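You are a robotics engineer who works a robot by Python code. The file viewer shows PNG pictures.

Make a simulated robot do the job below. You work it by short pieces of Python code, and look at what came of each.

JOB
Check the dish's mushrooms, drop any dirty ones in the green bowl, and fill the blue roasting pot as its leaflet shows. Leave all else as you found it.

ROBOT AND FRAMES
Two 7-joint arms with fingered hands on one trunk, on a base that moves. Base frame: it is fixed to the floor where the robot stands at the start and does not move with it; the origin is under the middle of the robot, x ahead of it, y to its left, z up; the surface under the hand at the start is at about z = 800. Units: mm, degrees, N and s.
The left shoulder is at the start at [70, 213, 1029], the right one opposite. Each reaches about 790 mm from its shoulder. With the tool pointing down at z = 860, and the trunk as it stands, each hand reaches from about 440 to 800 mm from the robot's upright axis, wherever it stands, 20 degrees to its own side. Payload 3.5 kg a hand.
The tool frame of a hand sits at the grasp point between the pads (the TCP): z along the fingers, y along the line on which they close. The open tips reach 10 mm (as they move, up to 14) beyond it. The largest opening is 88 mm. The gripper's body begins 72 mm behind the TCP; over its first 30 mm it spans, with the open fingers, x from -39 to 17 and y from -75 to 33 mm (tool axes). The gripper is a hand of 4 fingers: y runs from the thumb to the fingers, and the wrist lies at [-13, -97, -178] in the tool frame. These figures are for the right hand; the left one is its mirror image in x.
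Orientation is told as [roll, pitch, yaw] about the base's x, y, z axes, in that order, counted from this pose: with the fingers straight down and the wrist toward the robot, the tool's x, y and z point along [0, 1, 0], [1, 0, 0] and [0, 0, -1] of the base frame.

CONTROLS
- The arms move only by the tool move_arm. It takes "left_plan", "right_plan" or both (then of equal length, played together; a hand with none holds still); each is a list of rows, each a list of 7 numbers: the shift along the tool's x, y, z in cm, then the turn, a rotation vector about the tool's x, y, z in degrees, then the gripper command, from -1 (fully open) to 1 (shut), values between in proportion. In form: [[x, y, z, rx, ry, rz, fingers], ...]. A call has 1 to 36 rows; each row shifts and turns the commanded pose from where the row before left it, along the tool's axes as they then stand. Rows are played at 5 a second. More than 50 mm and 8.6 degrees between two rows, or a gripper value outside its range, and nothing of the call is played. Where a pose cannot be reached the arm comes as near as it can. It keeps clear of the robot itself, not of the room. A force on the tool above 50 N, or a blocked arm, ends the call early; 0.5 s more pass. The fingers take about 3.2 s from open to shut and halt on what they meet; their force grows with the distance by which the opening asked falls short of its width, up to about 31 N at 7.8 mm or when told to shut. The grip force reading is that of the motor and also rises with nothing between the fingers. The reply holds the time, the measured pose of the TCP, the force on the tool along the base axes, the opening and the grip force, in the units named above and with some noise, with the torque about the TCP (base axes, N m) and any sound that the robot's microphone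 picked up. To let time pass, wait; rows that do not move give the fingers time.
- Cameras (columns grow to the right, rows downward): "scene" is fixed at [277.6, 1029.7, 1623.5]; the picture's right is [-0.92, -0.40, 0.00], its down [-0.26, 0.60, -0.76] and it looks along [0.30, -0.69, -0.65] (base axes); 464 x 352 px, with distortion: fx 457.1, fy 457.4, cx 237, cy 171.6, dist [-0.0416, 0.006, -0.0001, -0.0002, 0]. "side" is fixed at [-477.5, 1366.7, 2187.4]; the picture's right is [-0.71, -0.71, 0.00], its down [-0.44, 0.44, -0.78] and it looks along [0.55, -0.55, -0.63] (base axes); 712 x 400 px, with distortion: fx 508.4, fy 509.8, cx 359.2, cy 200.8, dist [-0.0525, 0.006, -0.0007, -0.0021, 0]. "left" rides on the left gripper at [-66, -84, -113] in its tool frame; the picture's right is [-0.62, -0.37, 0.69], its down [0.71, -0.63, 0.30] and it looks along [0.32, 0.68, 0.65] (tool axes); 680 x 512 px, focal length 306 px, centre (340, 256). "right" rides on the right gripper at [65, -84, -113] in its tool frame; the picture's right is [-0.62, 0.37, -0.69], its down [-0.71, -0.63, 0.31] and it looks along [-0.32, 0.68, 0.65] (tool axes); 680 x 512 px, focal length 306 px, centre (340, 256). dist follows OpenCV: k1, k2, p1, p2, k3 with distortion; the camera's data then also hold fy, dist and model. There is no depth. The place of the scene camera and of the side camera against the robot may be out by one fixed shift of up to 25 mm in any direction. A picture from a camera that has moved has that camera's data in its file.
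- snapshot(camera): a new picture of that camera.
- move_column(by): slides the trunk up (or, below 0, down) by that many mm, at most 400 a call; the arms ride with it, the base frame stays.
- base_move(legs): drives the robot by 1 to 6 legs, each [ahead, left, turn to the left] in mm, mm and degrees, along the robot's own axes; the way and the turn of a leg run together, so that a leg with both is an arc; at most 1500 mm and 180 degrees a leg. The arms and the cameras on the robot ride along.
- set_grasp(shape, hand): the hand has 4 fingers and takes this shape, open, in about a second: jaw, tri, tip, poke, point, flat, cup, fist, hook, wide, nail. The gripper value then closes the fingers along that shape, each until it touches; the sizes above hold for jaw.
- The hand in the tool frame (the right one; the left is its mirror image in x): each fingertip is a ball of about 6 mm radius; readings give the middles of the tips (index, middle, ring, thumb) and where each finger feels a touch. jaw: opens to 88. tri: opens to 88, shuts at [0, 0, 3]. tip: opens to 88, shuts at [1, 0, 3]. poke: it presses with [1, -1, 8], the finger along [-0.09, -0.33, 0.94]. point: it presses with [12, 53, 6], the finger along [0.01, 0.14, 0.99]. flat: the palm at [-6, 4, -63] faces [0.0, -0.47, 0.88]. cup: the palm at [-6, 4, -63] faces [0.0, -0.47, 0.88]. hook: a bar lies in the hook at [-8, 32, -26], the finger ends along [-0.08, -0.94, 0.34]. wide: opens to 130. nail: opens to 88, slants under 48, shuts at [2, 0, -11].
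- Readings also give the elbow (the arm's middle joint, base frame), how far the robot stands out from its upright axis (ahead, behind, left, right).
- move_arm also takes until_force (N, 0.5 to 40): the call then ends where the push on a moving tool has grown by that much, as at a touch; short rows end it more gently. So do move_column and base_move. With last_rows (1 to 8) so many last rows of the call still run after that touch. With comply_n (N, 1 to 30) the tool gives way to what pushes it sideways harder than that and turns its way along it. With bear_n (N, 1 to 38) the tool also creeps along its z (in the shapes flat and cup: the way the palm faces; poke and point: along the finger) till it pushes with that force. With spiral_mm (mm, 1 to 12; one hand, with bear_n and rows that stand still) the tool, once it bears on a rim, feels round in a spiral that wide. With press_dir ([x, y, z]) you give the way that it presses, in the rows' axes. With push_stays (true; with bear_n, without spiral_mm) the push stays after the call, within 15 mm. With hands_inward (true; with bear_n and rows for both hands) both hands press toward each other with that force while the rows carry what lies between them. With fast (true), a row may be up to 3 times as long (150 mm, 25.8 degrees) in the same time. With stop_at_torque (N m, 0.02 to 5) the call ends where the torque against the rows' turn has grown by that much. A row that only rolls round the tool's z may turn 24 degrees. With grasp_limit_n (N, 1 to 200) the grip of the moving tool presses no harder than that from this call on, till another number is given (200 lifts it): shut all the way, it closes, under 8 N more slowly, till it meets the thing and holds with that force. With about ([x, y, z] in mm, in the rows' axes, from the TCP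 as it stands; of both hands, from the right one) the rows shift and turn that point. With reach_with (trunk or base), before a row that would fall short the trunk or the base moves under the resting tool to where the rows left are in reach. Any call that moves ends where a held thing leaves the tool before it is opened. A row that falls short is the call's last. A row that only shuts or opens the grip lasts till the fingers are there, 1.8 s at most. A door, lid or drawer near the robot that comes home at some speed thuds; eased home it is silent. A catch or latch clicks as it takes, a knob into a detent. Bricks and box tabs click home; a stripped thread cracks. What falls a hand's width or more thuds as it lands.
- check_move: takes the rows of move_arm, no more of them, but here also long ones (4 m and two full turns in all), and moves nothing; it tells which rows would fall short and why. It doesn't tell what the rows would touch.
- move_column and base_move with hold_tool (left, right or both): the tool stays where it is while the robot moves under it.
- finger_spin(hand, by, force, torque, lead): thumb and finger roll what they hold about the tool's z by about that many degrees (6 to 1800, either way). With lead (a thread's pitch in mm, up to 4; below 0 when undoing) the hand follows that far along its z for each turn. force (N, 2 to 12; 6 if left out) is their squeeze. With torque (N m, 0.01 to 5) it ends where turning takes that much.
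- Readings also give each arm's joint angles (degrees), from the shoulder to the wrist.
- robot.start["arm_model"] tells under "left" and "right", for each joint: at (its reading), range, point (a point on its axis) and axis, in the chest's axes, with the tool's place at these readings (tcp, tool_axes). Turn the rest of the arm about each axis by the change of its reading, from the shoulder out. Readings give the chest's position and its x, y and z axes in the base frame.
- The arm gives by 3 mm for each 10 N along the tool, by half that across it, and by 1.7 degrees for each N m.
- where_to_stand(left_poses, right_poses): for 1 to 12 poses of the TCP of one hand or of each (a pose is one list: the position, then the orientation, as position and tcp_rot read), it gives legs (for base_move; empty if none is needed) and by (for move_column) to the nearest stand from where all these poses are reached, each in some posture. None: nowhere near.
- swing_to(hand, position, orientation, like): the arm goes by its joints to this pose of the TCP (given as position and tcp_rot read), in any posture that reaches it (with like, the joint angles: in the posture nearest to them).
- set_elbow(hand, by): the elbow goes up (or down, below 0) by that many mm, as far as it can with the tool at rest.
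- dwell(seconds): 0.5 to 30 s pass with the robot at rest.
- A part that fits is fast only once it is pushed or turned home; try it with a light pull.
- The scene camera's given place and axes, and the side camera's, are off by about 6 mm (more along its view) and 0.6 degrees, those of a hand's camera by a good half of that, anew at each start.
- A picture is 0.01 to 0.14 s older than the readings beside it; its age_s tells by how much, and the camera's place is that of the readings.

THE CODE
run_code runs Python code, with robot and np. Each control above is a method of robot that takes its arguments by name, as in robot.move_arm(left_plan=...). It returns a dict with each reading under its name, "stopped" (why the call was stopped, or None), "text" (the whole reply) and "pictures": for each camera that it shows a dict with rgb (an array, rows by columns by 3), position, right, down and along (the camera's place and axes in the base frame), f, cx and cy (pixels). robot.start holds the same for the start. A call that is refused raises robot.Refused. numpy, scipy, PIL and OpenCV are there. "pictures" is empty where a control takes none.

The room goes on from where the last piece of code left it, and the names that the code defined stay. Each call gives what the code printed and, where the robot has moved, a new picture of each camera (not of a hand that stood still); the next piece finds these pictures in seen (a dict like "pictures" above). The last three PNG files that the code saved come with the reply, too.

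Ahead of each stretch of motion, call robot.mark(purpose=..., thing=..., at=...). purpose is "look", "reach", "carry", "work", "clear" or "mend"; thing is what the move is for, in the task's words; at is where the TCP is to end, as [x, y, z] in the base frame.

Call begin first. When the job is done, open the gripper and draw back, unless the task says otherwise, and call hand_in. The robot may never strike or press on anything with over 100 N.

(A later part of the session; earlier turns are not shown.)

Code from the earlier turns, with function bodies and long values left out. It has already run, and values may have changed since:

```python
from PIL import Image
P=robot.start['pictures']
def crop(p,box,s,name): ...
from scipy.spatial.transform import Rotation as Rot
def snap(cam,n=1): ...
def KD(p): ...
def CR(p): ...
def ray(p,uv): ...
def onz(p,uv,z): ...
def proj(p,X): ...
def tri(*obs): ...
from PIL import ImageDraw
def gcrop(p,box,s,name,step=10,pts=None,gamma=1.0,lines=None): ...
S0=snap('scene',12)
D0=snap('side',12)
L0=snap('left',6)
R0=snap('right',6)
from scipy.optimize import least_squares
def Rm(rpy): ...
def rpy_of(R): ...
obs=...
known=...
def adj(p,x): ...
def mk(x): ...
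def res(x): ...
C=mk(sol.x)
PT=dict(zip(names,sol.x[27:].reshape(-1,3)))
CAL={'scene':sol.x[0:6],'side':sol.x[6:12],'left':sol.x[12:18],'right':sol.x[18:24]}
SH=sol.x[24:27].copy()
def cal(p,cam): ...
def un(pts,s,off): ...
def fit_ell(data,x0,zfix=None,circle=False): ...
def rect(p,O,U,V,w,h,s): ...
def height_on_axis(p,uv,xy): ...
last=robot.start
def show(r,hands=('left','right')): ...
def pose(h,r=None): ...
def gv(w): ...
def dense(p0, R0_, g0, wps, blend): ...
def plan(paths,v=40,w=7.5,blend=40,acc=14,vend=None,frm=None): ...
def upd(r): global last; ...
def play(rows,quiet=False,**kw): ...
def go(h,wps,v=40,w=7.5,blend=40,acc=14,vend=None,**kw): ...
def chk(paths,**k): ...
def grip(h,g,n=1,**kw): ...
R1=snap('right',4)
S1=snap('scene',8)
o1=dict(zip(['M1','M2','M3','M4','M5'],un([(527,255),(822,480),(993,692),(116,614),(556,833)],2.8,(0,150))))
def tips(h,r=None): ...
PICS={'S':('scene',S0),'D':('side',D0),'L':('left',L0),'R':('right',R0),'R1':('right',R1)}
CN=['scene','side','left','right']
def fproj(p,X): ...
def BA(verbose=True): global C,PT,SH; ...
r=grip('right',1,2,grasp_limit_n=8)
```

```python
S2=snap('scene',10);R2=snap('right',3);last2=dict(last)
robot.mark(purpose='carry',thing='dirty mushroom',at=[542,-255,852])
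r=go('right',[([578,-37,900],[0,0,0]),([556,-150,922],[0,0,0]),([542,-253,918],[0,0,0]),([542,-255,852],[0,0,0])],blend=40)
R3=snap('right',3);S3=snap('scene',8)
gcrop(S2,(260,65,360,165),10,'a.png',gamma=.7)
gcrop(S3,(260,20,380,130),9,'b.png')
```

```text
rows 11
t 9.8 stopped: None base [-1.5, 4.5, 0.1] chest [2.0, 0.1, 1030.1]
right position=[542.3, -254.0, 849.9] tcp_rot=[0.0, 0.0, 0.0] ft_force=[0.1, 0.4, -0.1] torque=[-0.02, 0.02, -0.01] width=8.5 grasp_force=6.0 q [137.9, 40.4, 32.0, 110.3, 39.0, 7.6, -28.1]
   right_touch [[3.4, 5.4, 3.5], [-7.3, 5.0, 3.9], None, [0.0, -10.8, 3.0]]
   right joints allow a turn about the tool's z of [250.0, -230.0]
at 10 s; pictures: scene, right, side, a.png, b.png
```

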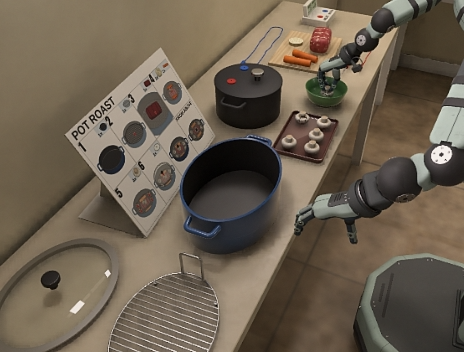

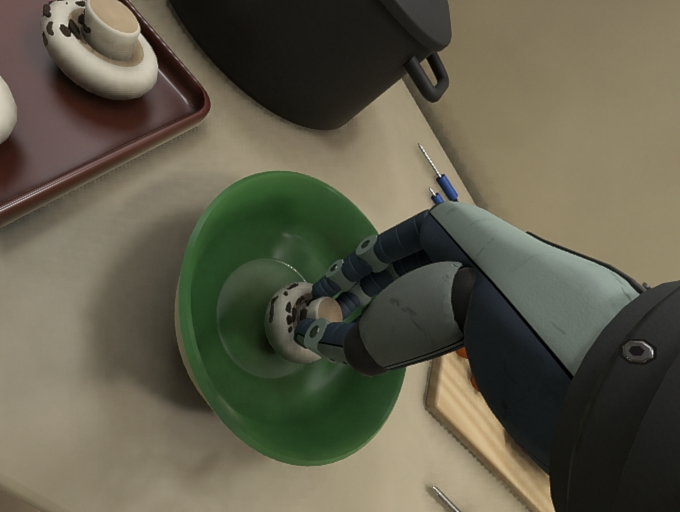

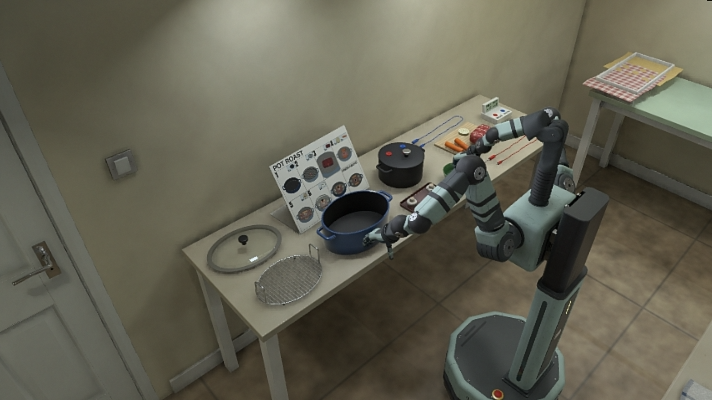

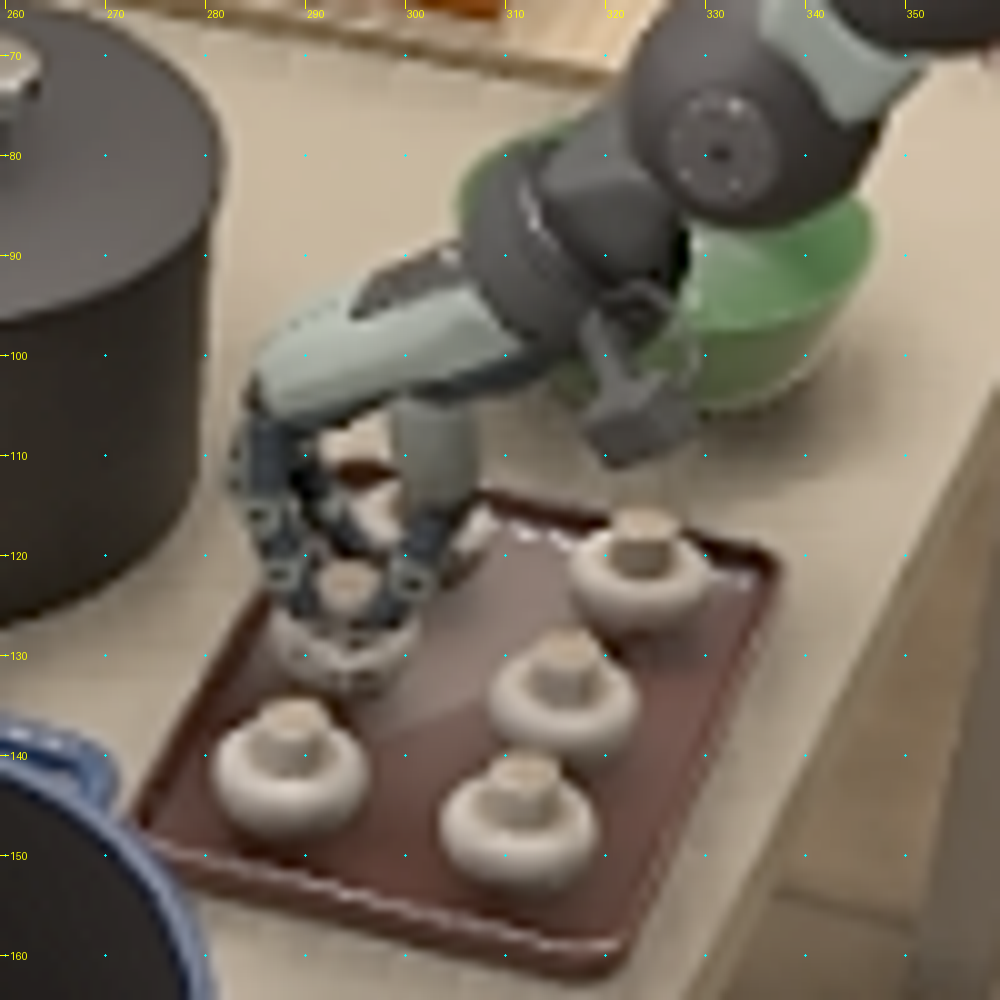

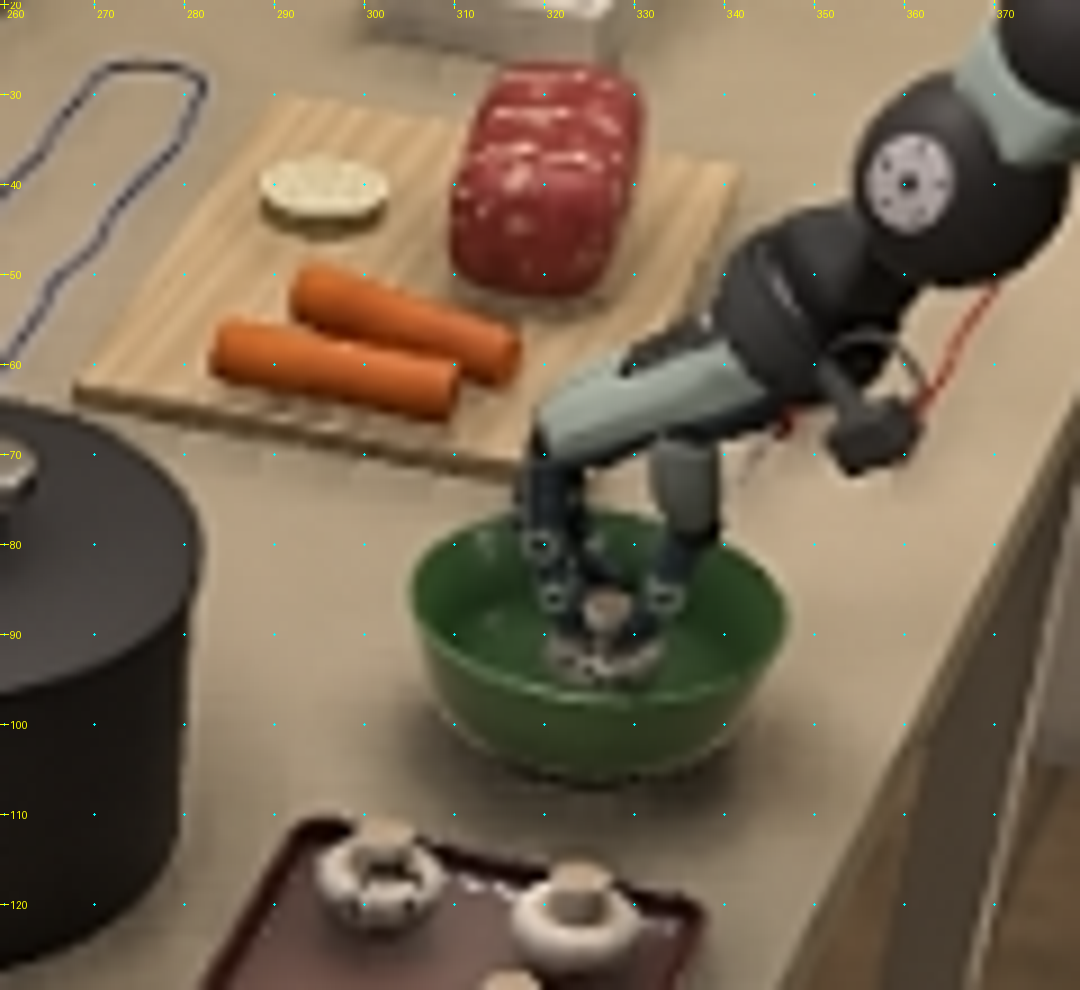

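```python
m3=onz(cal(R2,'right'),(396.7,393.5),841);print(m3,onz(cal(R1,'right'),o1['M3'],841))
m3=(m3+onz(cal(R1,'right'),o1['M3'],841))/2
robot.mark(purpose='clear',thing='dirty mushroom',at=[542,-254,850])
r=grip('right',gv(36),1)
tg=[m3[0]+.5,m3[1]+2,838.5]
robot.mark(purpose='reach',thing='second dirty mushroom',at=[float(x) for x in tg])
r=go('right',[([544,-250,905],[0,0,0]),([tg[0],tg[1]-2,905],),(tg,)],blend=40,vend=6)
R4=snap('right',3)
print(onz(cal(R4,'right'),(322,312),841))
```

```text
[574.5 -99.5 841. ] [ 573.  -100.9  841. ]
rows 1
t 11.4 stopped: None base [-1.5, 4.5, 0.1] chest [2.0, 0.1, 1030.1]
right position=[542.3, -253.9, 849.9] tcp_rot=[0.0, 0.0, 0.0] ft_force=[1.1, 0.5, 0.3] torque=[0.03, 0.02, -0.02] width=34.0 grasp_force=0.1 q [137.9, 40.4, 32.0, 110.3, 39.0, 7.6, -28.1]
   left_mean force [0.12, 0.03, -0.08]
   right_mean force [-0.01, -0.07, -0.05]
   right joints allow a turn about the tool's z of [250.0, -230.0]
rows 11
t 14.5 stopped: None base [-1.5, 4.5, 0.1] chest [2.6, 1.6, 1027.6]
right position=[575.1, -97.9, 840.6] tcp_rot=[0.0, 0.0, 0.0] ft_force=[-0.1, -0.1, 0.3] torque=[-0.01, -0.02, -0.01] width=33.9 grasp_force=0.2 q [127.7, 13.4, 43.1, 98.7, 43.5, 5.7, -7.5]
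   right joints allow a turn about the tool's z of [70.0, -140.0]
[571.4 -97.1 841. ]
at 15 s; pictures: scene, right, side
```

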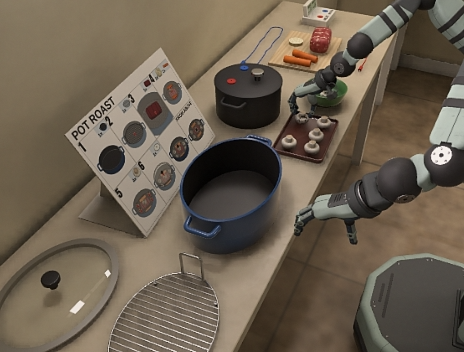

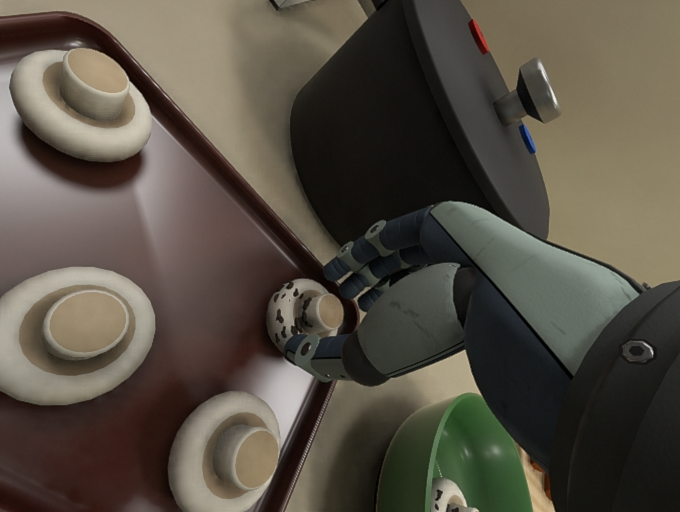

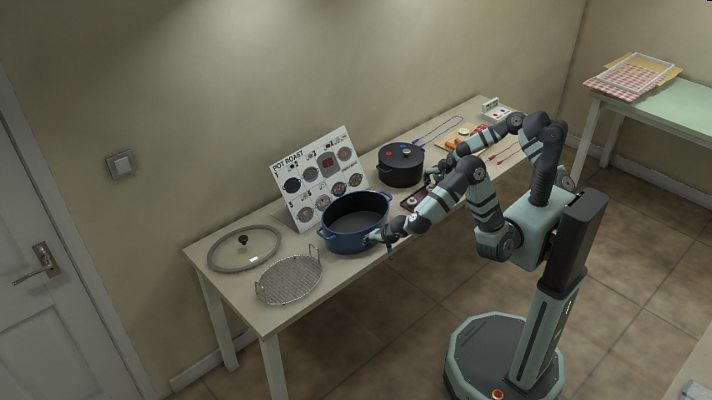

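```python
r=play({'right':[[0,0,.15,0,0,0,gv(26)],[0,0,0,0,0,0,1],[0,0,0,0,0,0,1]]},grasp_limit_n=8)
if r['right_grasp_force']>2 and r['right_width']>4:
    robot.mark(purpose='carry',thing='second dirty mushroom',at=[542,-208,862])
    r=go('right',[([572,-102,918],[0,0,0]),([542,-208,918],[0,0,0]),([542,-208,862],[0,0,0])],blend=35,vend=8)
R5=snap('right',3)
```

```text
rows 3
t 16.4 stopped: None base [-1.5, 4.5, 0.1] chest [2.5, 1.6, 1027.6]
right position=[573.9, -98.5, 837.6] tcp_rot=[0.0, 0.0, 0.0] ft_force=[0.1, 0.6, 0.3] torque=[0.01, 0.0, 0.01] width=12.3 grasp_force=5.8 q [127.6, 13.5, 43.1, 98.8, 43.4, 5.8, -7.5]
   left_mean force [0.07, -0.06, -0.15]
   right_mean force [-0.26, -0.22, 0.65]
   right_touch [[2.1, 8.0, 3.4], [-6.2, 7.1, 3.3], None, [-0.1, -9.5, 2.9]]
   right joints allow a turn about the tool's z of [70.0, -140.0]
rows 10
t 18.7 stopped: None base [-1.5, 4.5, 0.1] chest [3.4, -0.1, 1030.9]
right position=[541.7, -210.5, 861.3] tcp_rot=[0.0, 0.1, 0.0] ft_force=[-1.2, -1.0, 0.0] torque=[-0.02, 0.05, 0.01] width=12.4 grasp_force=6.9 q [137.6, 33.5, 35.8, 111.3, 41.5, 7.1, -19.9]
   right_touch [[1.7, 8.3, 2.9], [-6.9, 6.9, 4.0], None, [0.0, -9.0, 3.2]]
   right joints allow a turn about the tool's z of [110.0, -240.0]
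at 19 s; pictures: scene, right, side
```

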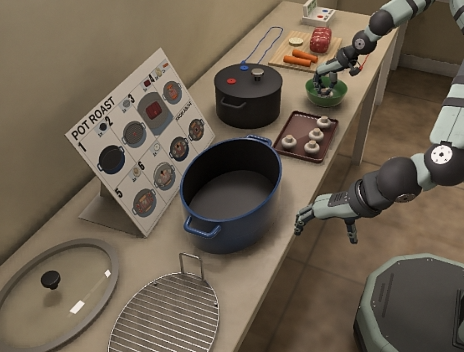

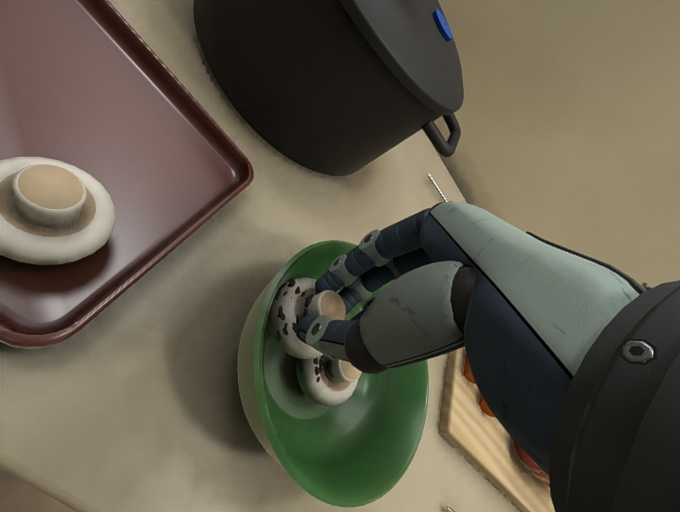

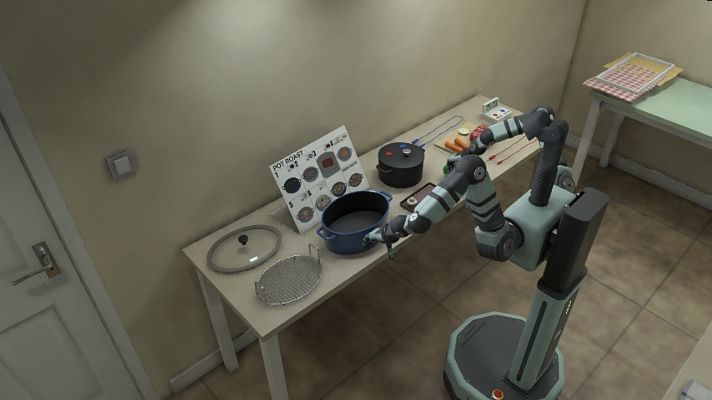

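```python
robot.mark(purpose='clear',thing='second dirty mushroom',at=[542,-210,861])
r=grip('right',gv(36),1)
p2,Rr2=pose('right',last2)
def toolplane(p,uv,x0,ps):
    o,d=ray(p,uv);o=ps[1].T@(o-ps[0]);d=ps[1].T@d;return o+d*(x0-o[0])/d[0]
def sideview(p,ps,x0,name,s=5):
    O=ps[0]+ps[1]@np.array([x0,70,-200.]);im=Image.fromarray((255*(rect(p,O,-ps[1][:,1],ps[1][:,2],220,220,s)/255.)**.6).astype(np.uint8));d=ImageDraw.Draw(im)
    for y in range(-140,71,10):
        for z in range(-200,21,10):
            u,v=(70-y)*s,(z+200)*s;d.ellipse([u-1,v-1,u+1,v+1],fill=(255,0,0) if y==0 or z==0 else (0,255,255))
            if z==-200:d.text((u,v),str(y),fill=(255,255,0))
            if y==70:d.text((u,v),str(z),fill=(255,255,0))
    im.save(name)
sideview(cal(S2,'scene'),(p2,Rr2),3,'a.png')
gcrop(R2,(260,180,500,400),5,'b.png',step=20,gamma=.6)
sideview(C['S'],pose('left',robot.start),5,'c.png')
```

```text
rows 1
t 20.3 stopped: None base [-1.5, 4.5, 0.1] chest [3.6, 0.2, 1030.9]
right position=[542.7, -210.4, 861.4] tcp_rot=[0.0, 0.0, 0.0] ft_force=[-0.1, -0.4, -0.3] torque=[-0.02, -0.02, -0.02] width=34.8 grasp_force=0.2 q [137.6, 33.4, 35.8, 111.3, 41.5, 7.1, -19.8]
   left_mean force [-0.01, 0.0, 0.14]
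   right_mean force [-0.02, -0.4, -0.04]
   right joints allow a turn about the tool's z of [110.0, -240.0]
at 20 s; pictures: scene, right, side, a.png, b.png, c.png
```

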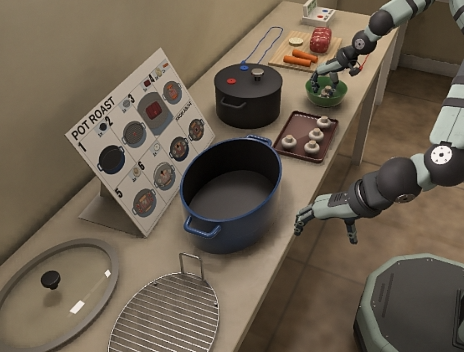

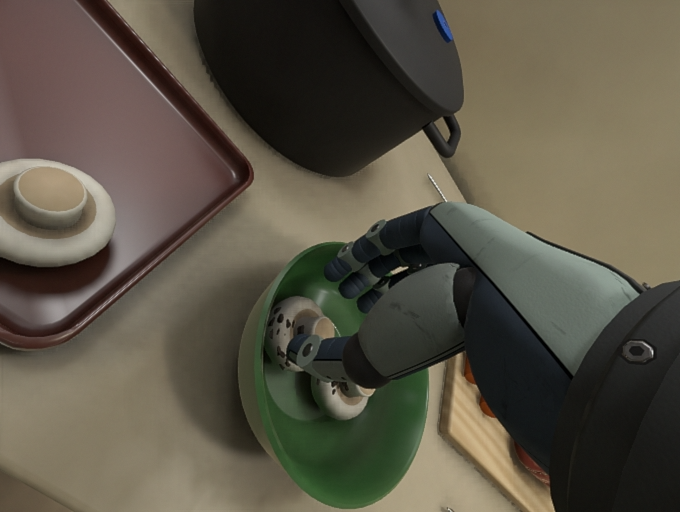

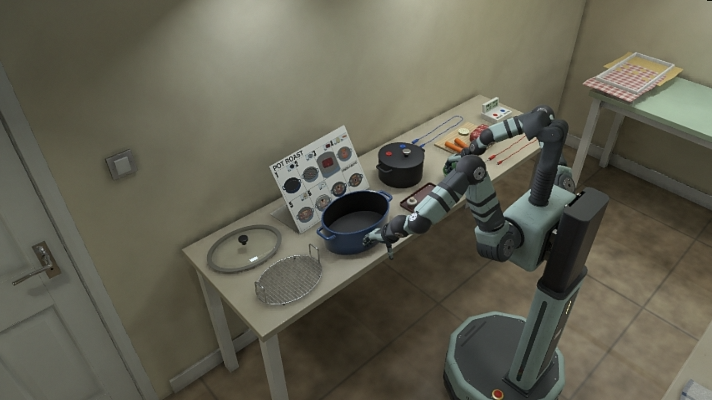

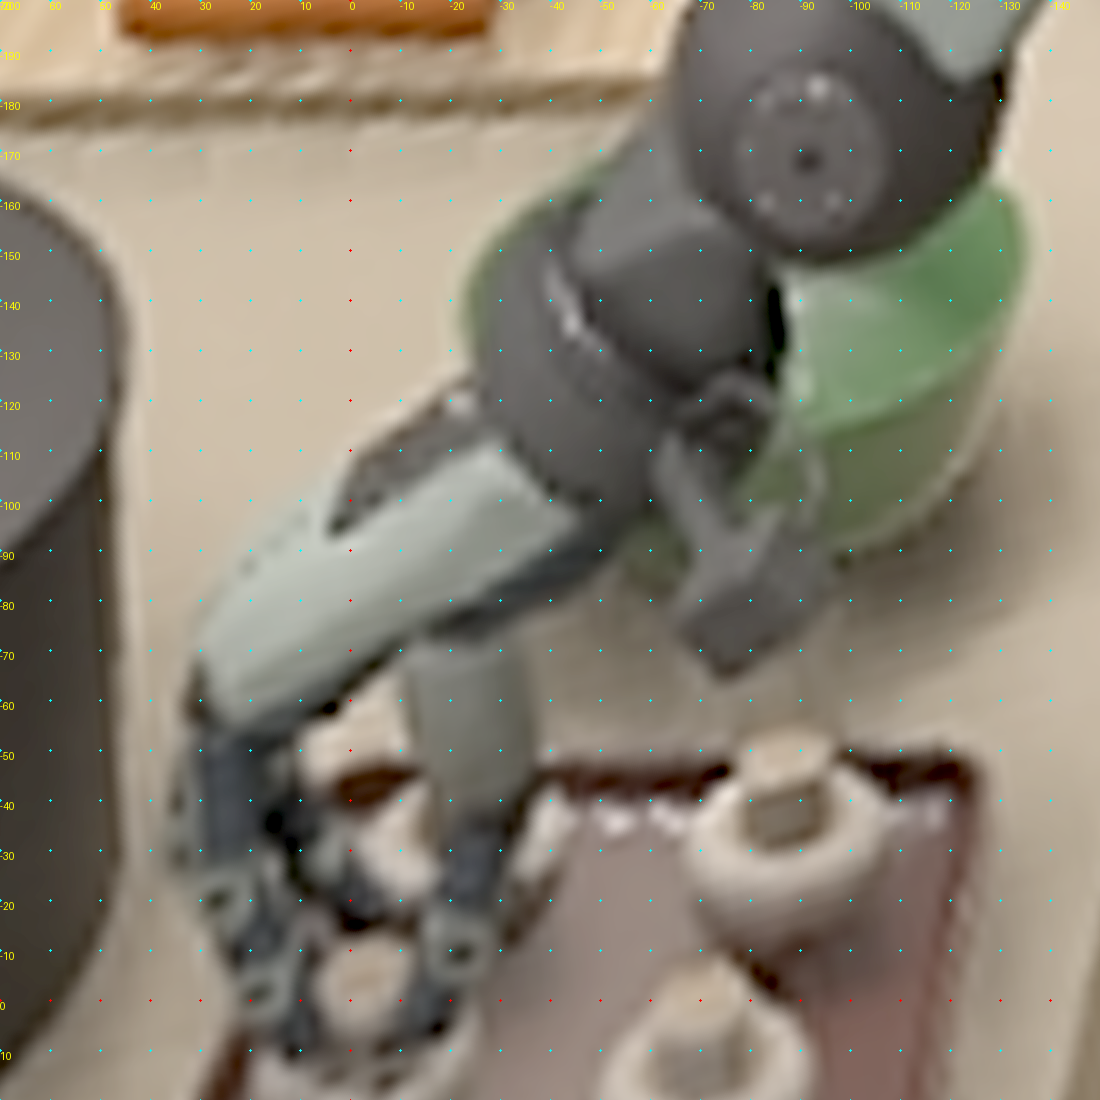

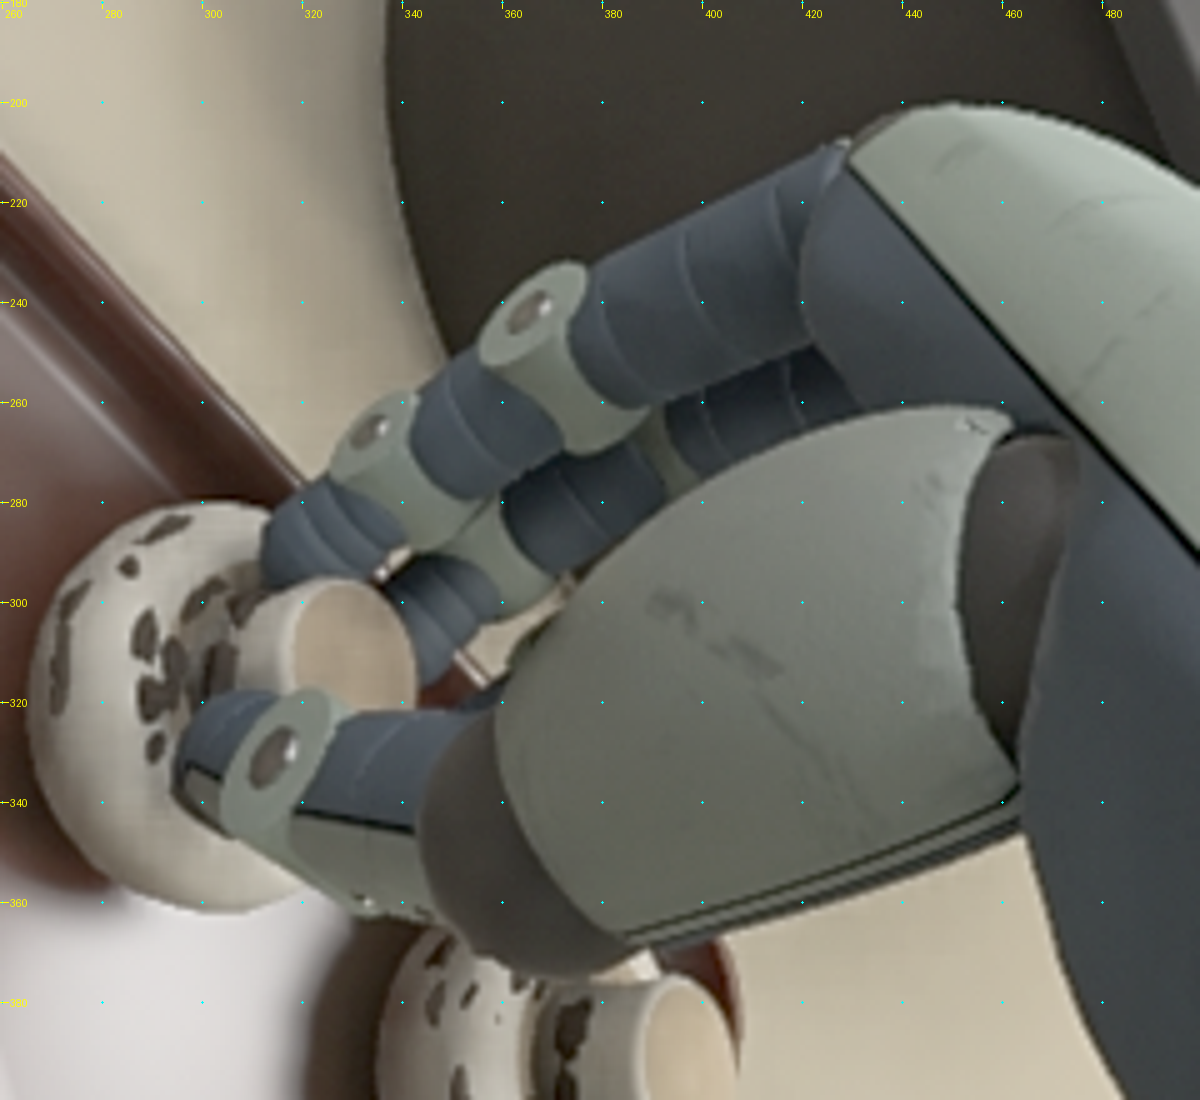

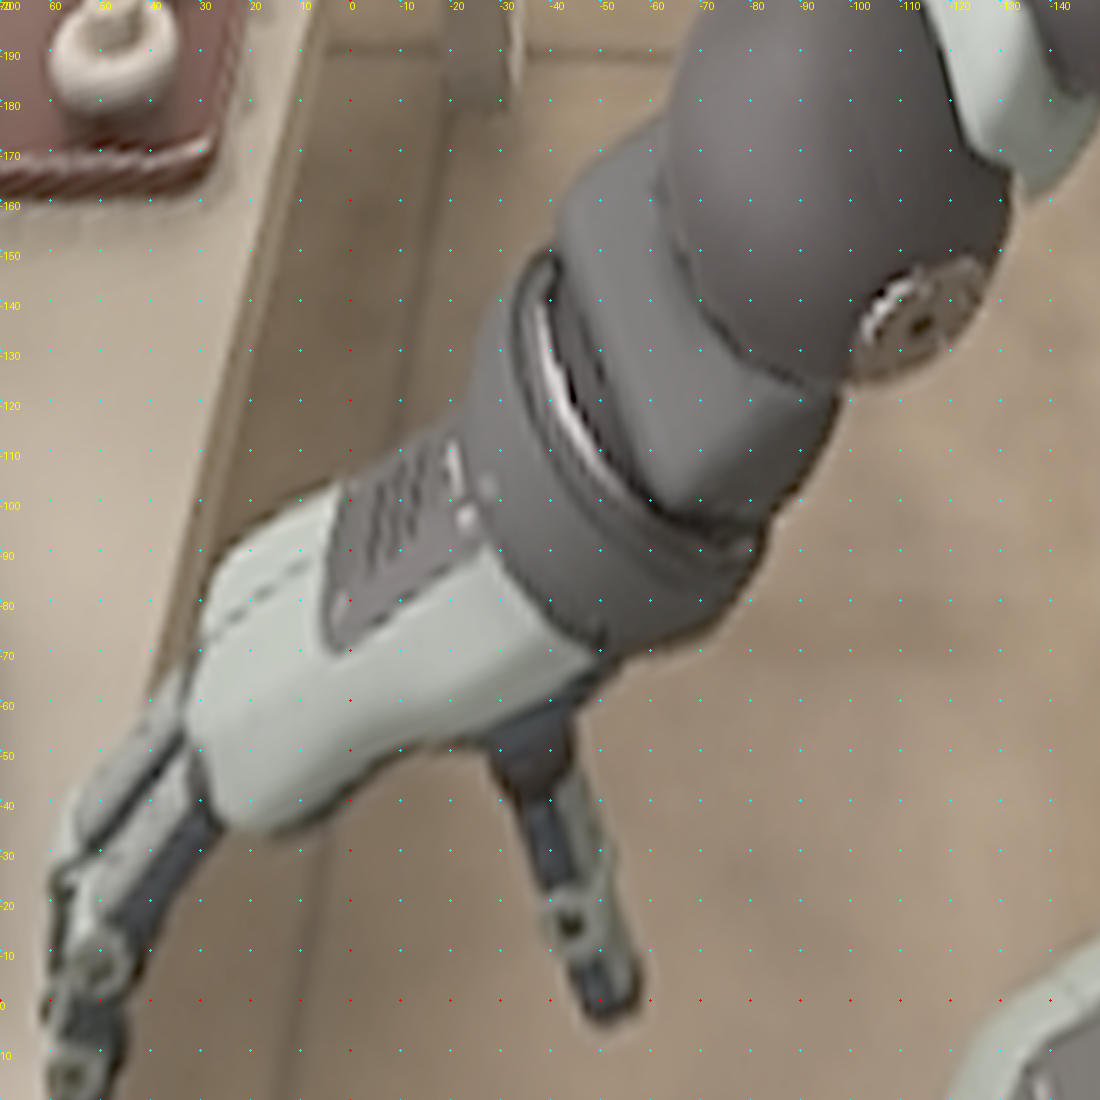

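```python
ps2=pose('right',last2);q=cal(R2,'right')
for n,uv,x in [('PIP9',(365.5,241.5),12.5),('DIP9',(333.5,265),12),('IP9',(314,330.5),7.5),('PIP40',(376.5,226),12.5),('DIP40',(346.5,246),12),('IP40',(305,353),7.5),('PIP88',(379,227),12.5),('DIP88',(357,234),12),('IP88',(291,377),7.5),('tMCP9',(369,347),0),('tMCP40',(367,361),0),('tMCP88',(365,358),0)]:
    print(n,toolplane(q,uv,x,ps2))
print('leg',onz(C['S'],(357,163),0),onz(C['D'],(232,372),0))
AM=robot.start['arm_model']
def fk(h,qq):
    m=AM[h];R=np.eye(3);t=np.zeros(3);pts=[]
    for a,p,q0,qi in zip(m['axis'],m['point'],m['at'],qq):
        a=np.array(a);a=a/np.linalg.norm(a);p=np.array(p);pts.append(R@p+t)
        th=np.radians(qi-q0);K=np.array([[0,-a[2],a[1]],[a[2],0,-a[0]],[-a[1],a[0],0]]);Ri=np.eye(3)+np.sin(th)*K+(1-np.cos(th))*K@K
        t=t+R@(p-Ri@p);R=R@Ri
    return R@np.array(m['tcp'])+t,R@np.array(m['tool_axes']).T,pts
print(fk('right',last['right_joint angles'])[0]+last['chest position'],last['right_position'])
def ik(h,pos,R,base,q0=None):
    # base = x,y,heading,chest z
    Rb=Rot.from_euler('z',base[2],degrees=True).as_matrix();pl=Rb.T@(np.array(pos,float)-[base[0]+4,base[1]-3,base[3]]);Rl=Rb.T@(R if np.ndim(R)==2 else Rm(R))
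    rg=np.array(AM[h]['range']);q0=np.array(q0 if q0 is not None else last[h+'_joint angles'],float);mid=rg.mean(1);hw=(rg[:,1]-rg[:,0])/2
    def f(qq):
        p,Rr,_=fk(h,qq);return np.r_[p-pl,200*Rot.from_matrix(Rl.T@Rr).as_rotvec(),.6*((qq-mid)/hw)**5,.002*(qq-q0)]
    s=least_squares(f,np.clip(q0,rg[:,0]+3,rg[:,1]-3),bounds=(rg[:,0]+2,rg[:,1]-2),max_nfev=60)
    return s.x.round(0),round(float(np.linalg.norm(s.fun[:6])),1)
for bx in (80,150):
  for cz in (1030,1130,1200):
    print(bx,cz)
    for yc,z in((674,883),(674,1010),(321,1010),(321,888)):
        print('  ',yc,z,*ik('right',[615,yc-127,z],[0,30,90],(bx,500,0,cz)),*ik('left',[610,yc+127,z],[0,30,-90],(bx,500,0,cz)))
print(np.round(Rm([0,30,90]),2).T.tolist())
```

```text
PIP9 [ 12.5  27.9 -24.6]
DIP9 [12.  18.5 -6. ]
IP9 [  7.5 -21.7 -12.4]
PIP40 [ 12.5  39.9 -27.3]
DIP40 [12.  33.6 -8. ]
IP40 [  7.5 -33.1 -14.4]
PIP88 [ 12.5  37.3 -29.9]
DIP88 [ 12.   42.6 -11.8]
IP88 [  7.5 -43.4 -13.6]
tMCP9 [  0.  -27.9 -39.6]
tMCP40 [  0.  -33.8 -41. ]
tMCP88 [  0.  -32.5 -39.6]
leg [ 454.7 -979.7    0. ] [953.3 841.5   0. ]
[ 541.  -211.   864.8] [542.7, -210.4, 861.4]
80 1030
   674 883 [124. -21.  31.  52.  23. -65. -77.] 0.0 [133.   1. -27.  77. -45. -52. -72.] 0.0
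   674 1010 [127. -20.  21.  34. -19. -88. -42.] 0.0 [141.   8. -18.  62. -53. -75. -58.] 0.0
   321 1010 [146.  10.  -1.  69.   3. -77. -99.] 0.0 [128. -19.  20.  36. -28. -86. -35.] 0.0
   321 888 [ 138.   13.    3.   80.    9.  -58. -105.] 0.0 [126. -20.  31.  56.  18. -64. -74.] 0.0
80 1130
   674 883 [109. -21.  37.  49.  37. -52. -91.] 0.0 [123.   2. -22.  80. -34. -41. -80.] 0.0
   674 1010 [127. -21.  29.  52.  16. -69. -72.] 0.0 [135.   1. -27.  75. -48. -56. -69.] 0.0
   321 1010 [ 140.   13.    2.   79.    9.  -61. -104.] 0.0 [128. -20.  29.  55.  12. -67. -69.] 0.0
   321 888 [ 126.   15.    4.   81.    8.  -46. -105.] 0.0 [112. -20.  36.  54.  33. -51. -87.] 0.0
80 1200
   674 883 [ 99. -21.  38.  44.  41. -44. -96.] 3.8 [113.   2. -22.  76. -32. -35. -81.] 0.0
   674 1010 [118. -21.  34.  52.  30. -59. -84.] 0.0 [129.   1. -25.  80. -39. -47. -77.] 0.0
   321 1010 [ 133.   15.    4.   81.    9.  -52. -105.] 0.0 [120. -19.  34.  56.  28. -57. -81.] 0.0
   321 888 [ 116.   15.    4.   77.    5.  -40. -105.] 0.0 [101. -21.  37.  46.  38. -45. -93.] 0.0
150 1030
   674 883 [126. -11.  57.  72.  52. -46. -89.] 0.0 [145.  -3. -26. 101. -34. -45. -86.] 0.0
   674 1010 [145. -15.  42.  66.  28. -72. -75.] 0.0 [153.  -3. -33.  86. -58. -63. -65.] 0.0
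   321 1010 [ 155.   21.   19.   86.   52.  -65. -130.] 0.0 [149. -17.  26.  69. -19. -71. -41.] 0.0
   321 888 [ 147.   27.   17.   99.   37.  -46. -118.] 0.0 [133. -12.  48.  78.  34. -50. -77.] 0.0
150 1130
   674 883 [111. -10.  59.  72.  54. -31. -92.] 0.0 [133.   2. -20. 102. -23. -32. -92.] 0.0
   674 1010 [130. -11.  56.  71.  50. -51. -88.] 0.0 [147.  -4. -29.  99. -39. -49. -82.] 0.0
   321 1010 [ 151.   22.   10.   99.   28.  -51. -114.] 0.0 [138. -13.  43.  79.  25. -54. -71.] 0.0
   321 888 [ 135.   26.   12.  101.   23.  -34. -113.] 0.0 [118. -12.  49.  78.  40. -35. -82.] 0.0
150 1200
   674 883 [100. -11.  59.  67.  56. -22. -97.] 0.0 [122.   3. -18.  98. -22. -25. -93.] 0.0
   674 1010 [120. -10.  58.  73.  53. -39. -90.] 0.0 [141.  -0. -22. 102. -28. -40. -90.] 0.0
   321 1010 [ 140.   31.   20.  100.   38.  -38. -119.] 0.0 [126. -11.  49.  79.  38. -42. -79.] 0.0
   321 888 [ 125.   21.    6.   98.   12.  -27. -109.] 0.0 [106. -12.  50.  73.  43. -27. -87.] 0.0
[[-1.0, 0.0, 0.0], [0.0, 0.87, -0.5], [-0.0, -0.5, -0.87]]
at 20 s; pictures: none, as the robot has not moved
```

```python
paths={'right':[([542,-208,935],[0,0,0],gv(34)),([462,36,965],[0,30,92],gv(30))],
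       'left':[([380,428,969],[0,3,-10],gv(76)),([448,292,965],[0,30,-87],gv(30))]}
chk(paths,blend=50)
```

```text
18 rows: every row is in reach
left fingertips at the last pose, as now bent (base frame): [[445.0, 250.0, 939.0], [459.0, 250.0, 938.0], [473.0, 249.0, 941.0], [445.0, 335.0, 990.0]]
right fingertips at the last pose, as now bent (base frame): [[456.0, 56.0, 952.0], [470.0, 57.0, 952.0], [484.0, 59.0, 954.0], [462.0, 16.0, 977.0]]
at 20 s; pictures: scene, side
```

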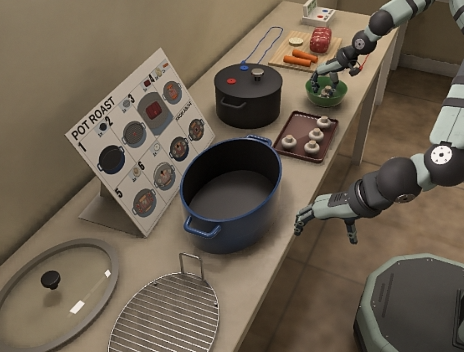

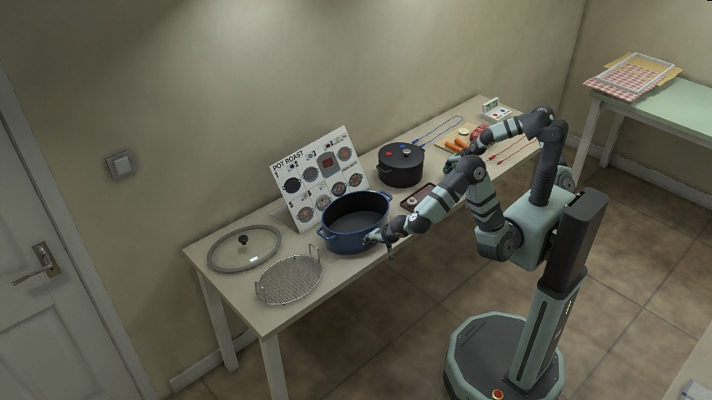

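```python
robot.mark(purpose='reach',thing='rack handles',at=[612,547,884])
r=play(plan(paths,blend=50))
R6=snap('right',3);L6=snap('left',3);S6=snap('scene',10);D6=snap('side',10)
if not r['stopped']:
    r=upd(robot.base_move(legs=[[150,510,0]]));show(r)
R7=snap('right',4);L7=snap('left',4);S7=snap('scene',8);D7=snap('side',8);last7=dict(last)
Image.fromarray(R6['rgb']).save('a.png');Image.fromarray(L6['rgb']).save('b.png');gcrop(S6,(250,10,380,170),7,'c.png')
```

```text
rows 18
t 25.1 stopped: None base [-1.5, 4.5, 0.1] chest [3.4, 0.9, 1028.7]
right position=[463.3, 37.0, 966.0] tcp_rot=[0.4, 29.7, 92.0] ft_force=[-0.1, -0.4, -0.9] torque=[-0.01, -0.01, 0.01] width=31.1 grasp_force=0.2 q [142.8, -10.6, 45.2, 74.8, 30.6, -63.0, -78.1]
left position=[446.6, 291.7, 964.9] tcp_rot=[0.3, 29.8, -86.9] ft_force=[-0.2, -0.4, 0.7] torque=[0.0, 0.0, -0.01] width=31.2 grasp_force=0.0 q [146.8, -13.6, -44.8, 94.9, -68.6, -48.9, -62.8]
   left joints allow a turn about the tool's z of [30.0, -10.0]
   right joints allow a turn about the tool's z of [60.0, -20.0]
t 28.5 stopped: None base [151.7, 491.4, -0.0] chest [156.0, 493.2, 1029.0]
left position=[600.6, 781.7, 965.0] tcp_rot=[0.2, 29.8, -87.0] ft_force=[-0.4, 0.4, 0.7] torque=[-0.02, -0.02, 0.02] width=31.2 grasp_force=0.1 q [146.7, -13.5, -44.8, 94.7, -68.6, -49.0, -62.7]
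right position=[615.1, 527.5, 966.7] tcp_rot=[0.4, 29.7, 91.9] ft_force=[1.1, 0.8, 0.8] torque=[0.0, -0.02, -0.01] width=31.1 grasp_force=0.2 q [142.7, -10.8, 45.2, 74.6, 30.6, -63.1, -78.1]
at 29 s; pictures: scene, right, left, side, a.png, b.png, c.png
```

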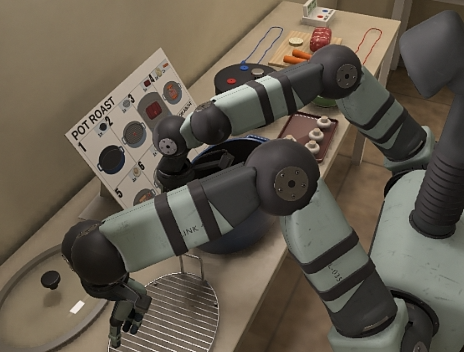

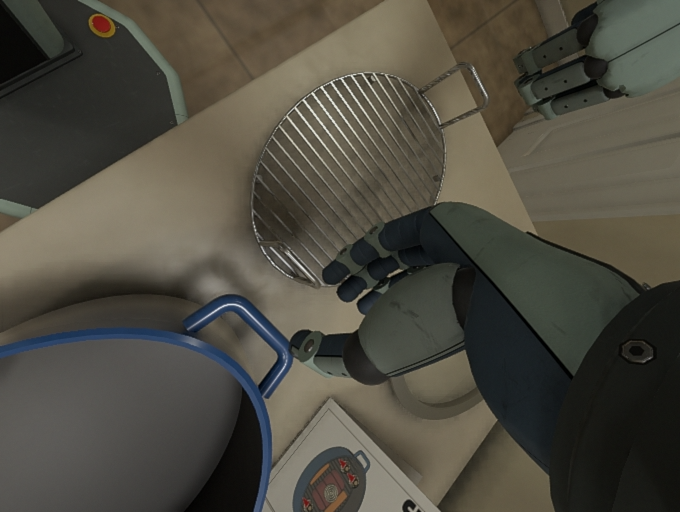

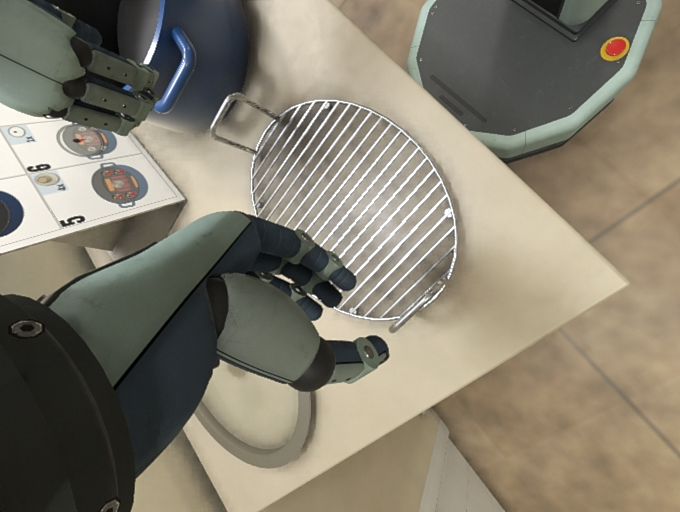

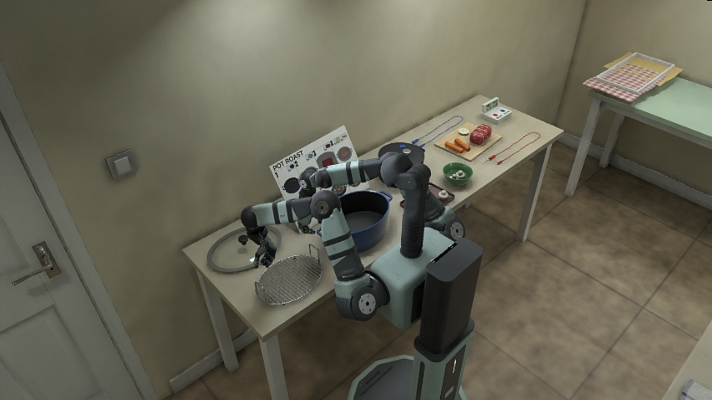

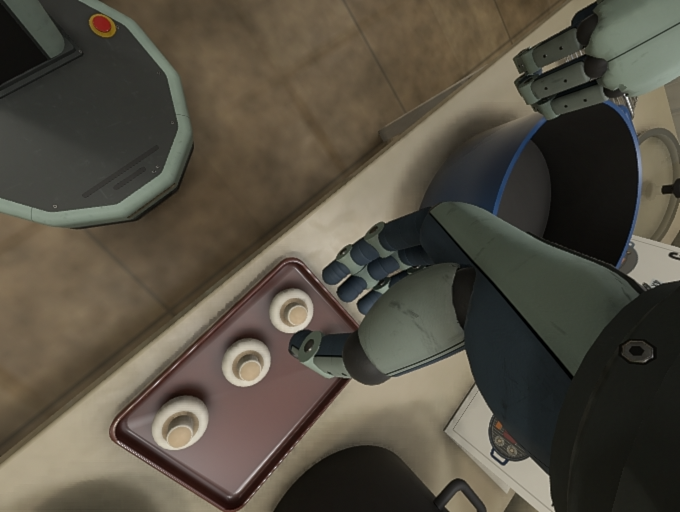

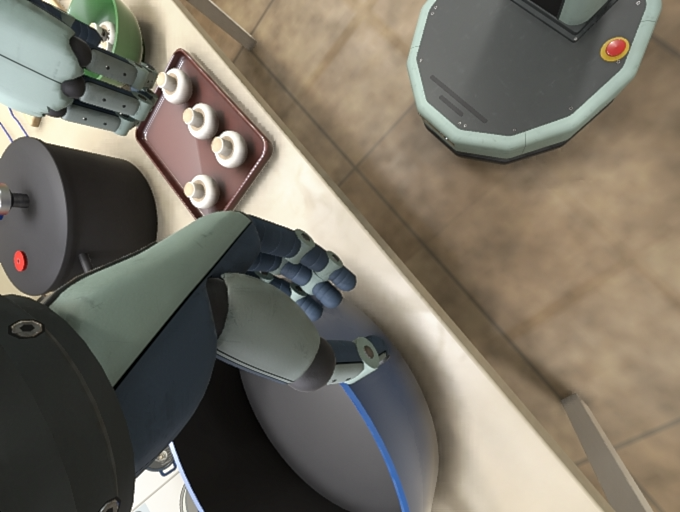

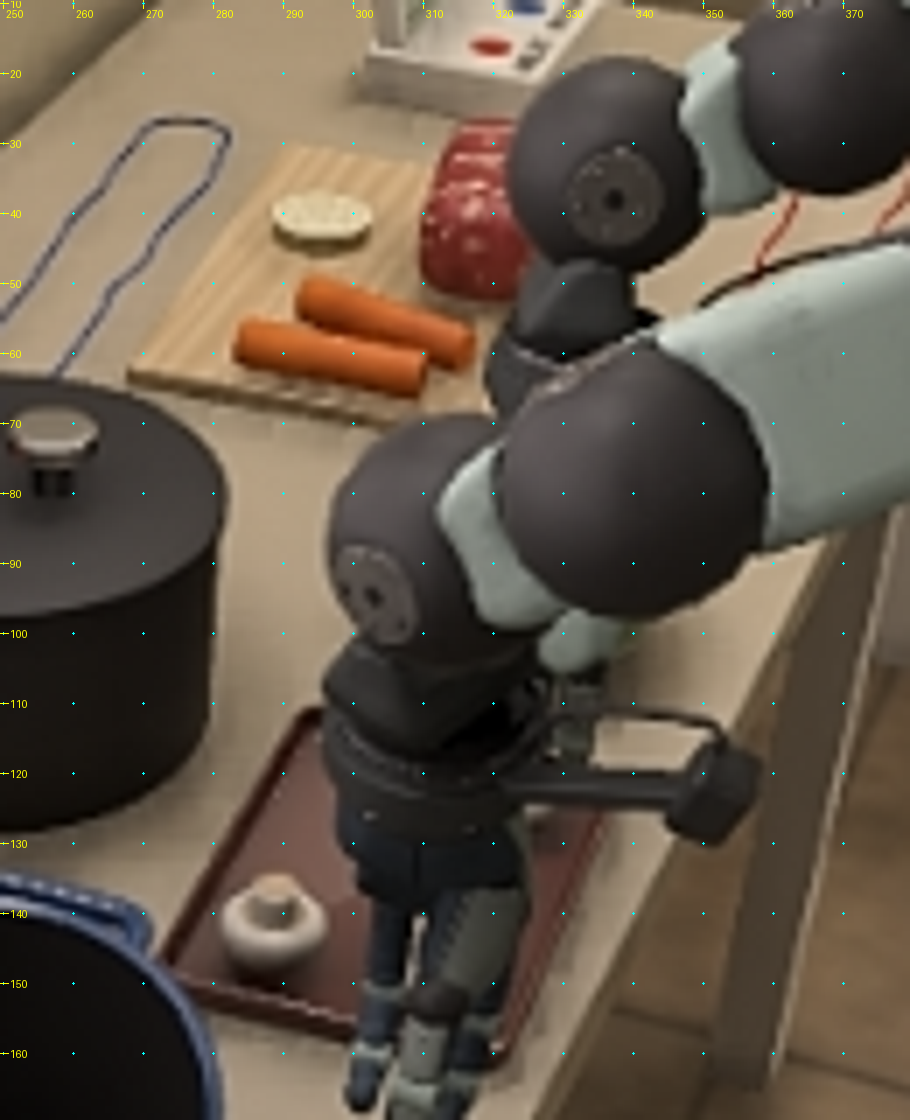

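```python
lm=[PT[k] for k in ['hLn','hLf','rk1','rk2','rk1b','rk2b','foot']]
gcrop(R7,(170,40,510,420),3.4,'a.png',step=20,pts=proj(cal(R7,'right'),lm),gamma=.7)
gcrop(L7,(140,20,470,345),3.8,'b.png',step=20,pts=proj(cal(L7,'left'),lm))
gcrop(R7,(265,400,400,512),8,'c.png',step=0,gamma=.7)
```

```text
at 29 s; pictures: a.png, b.png, c.png
```

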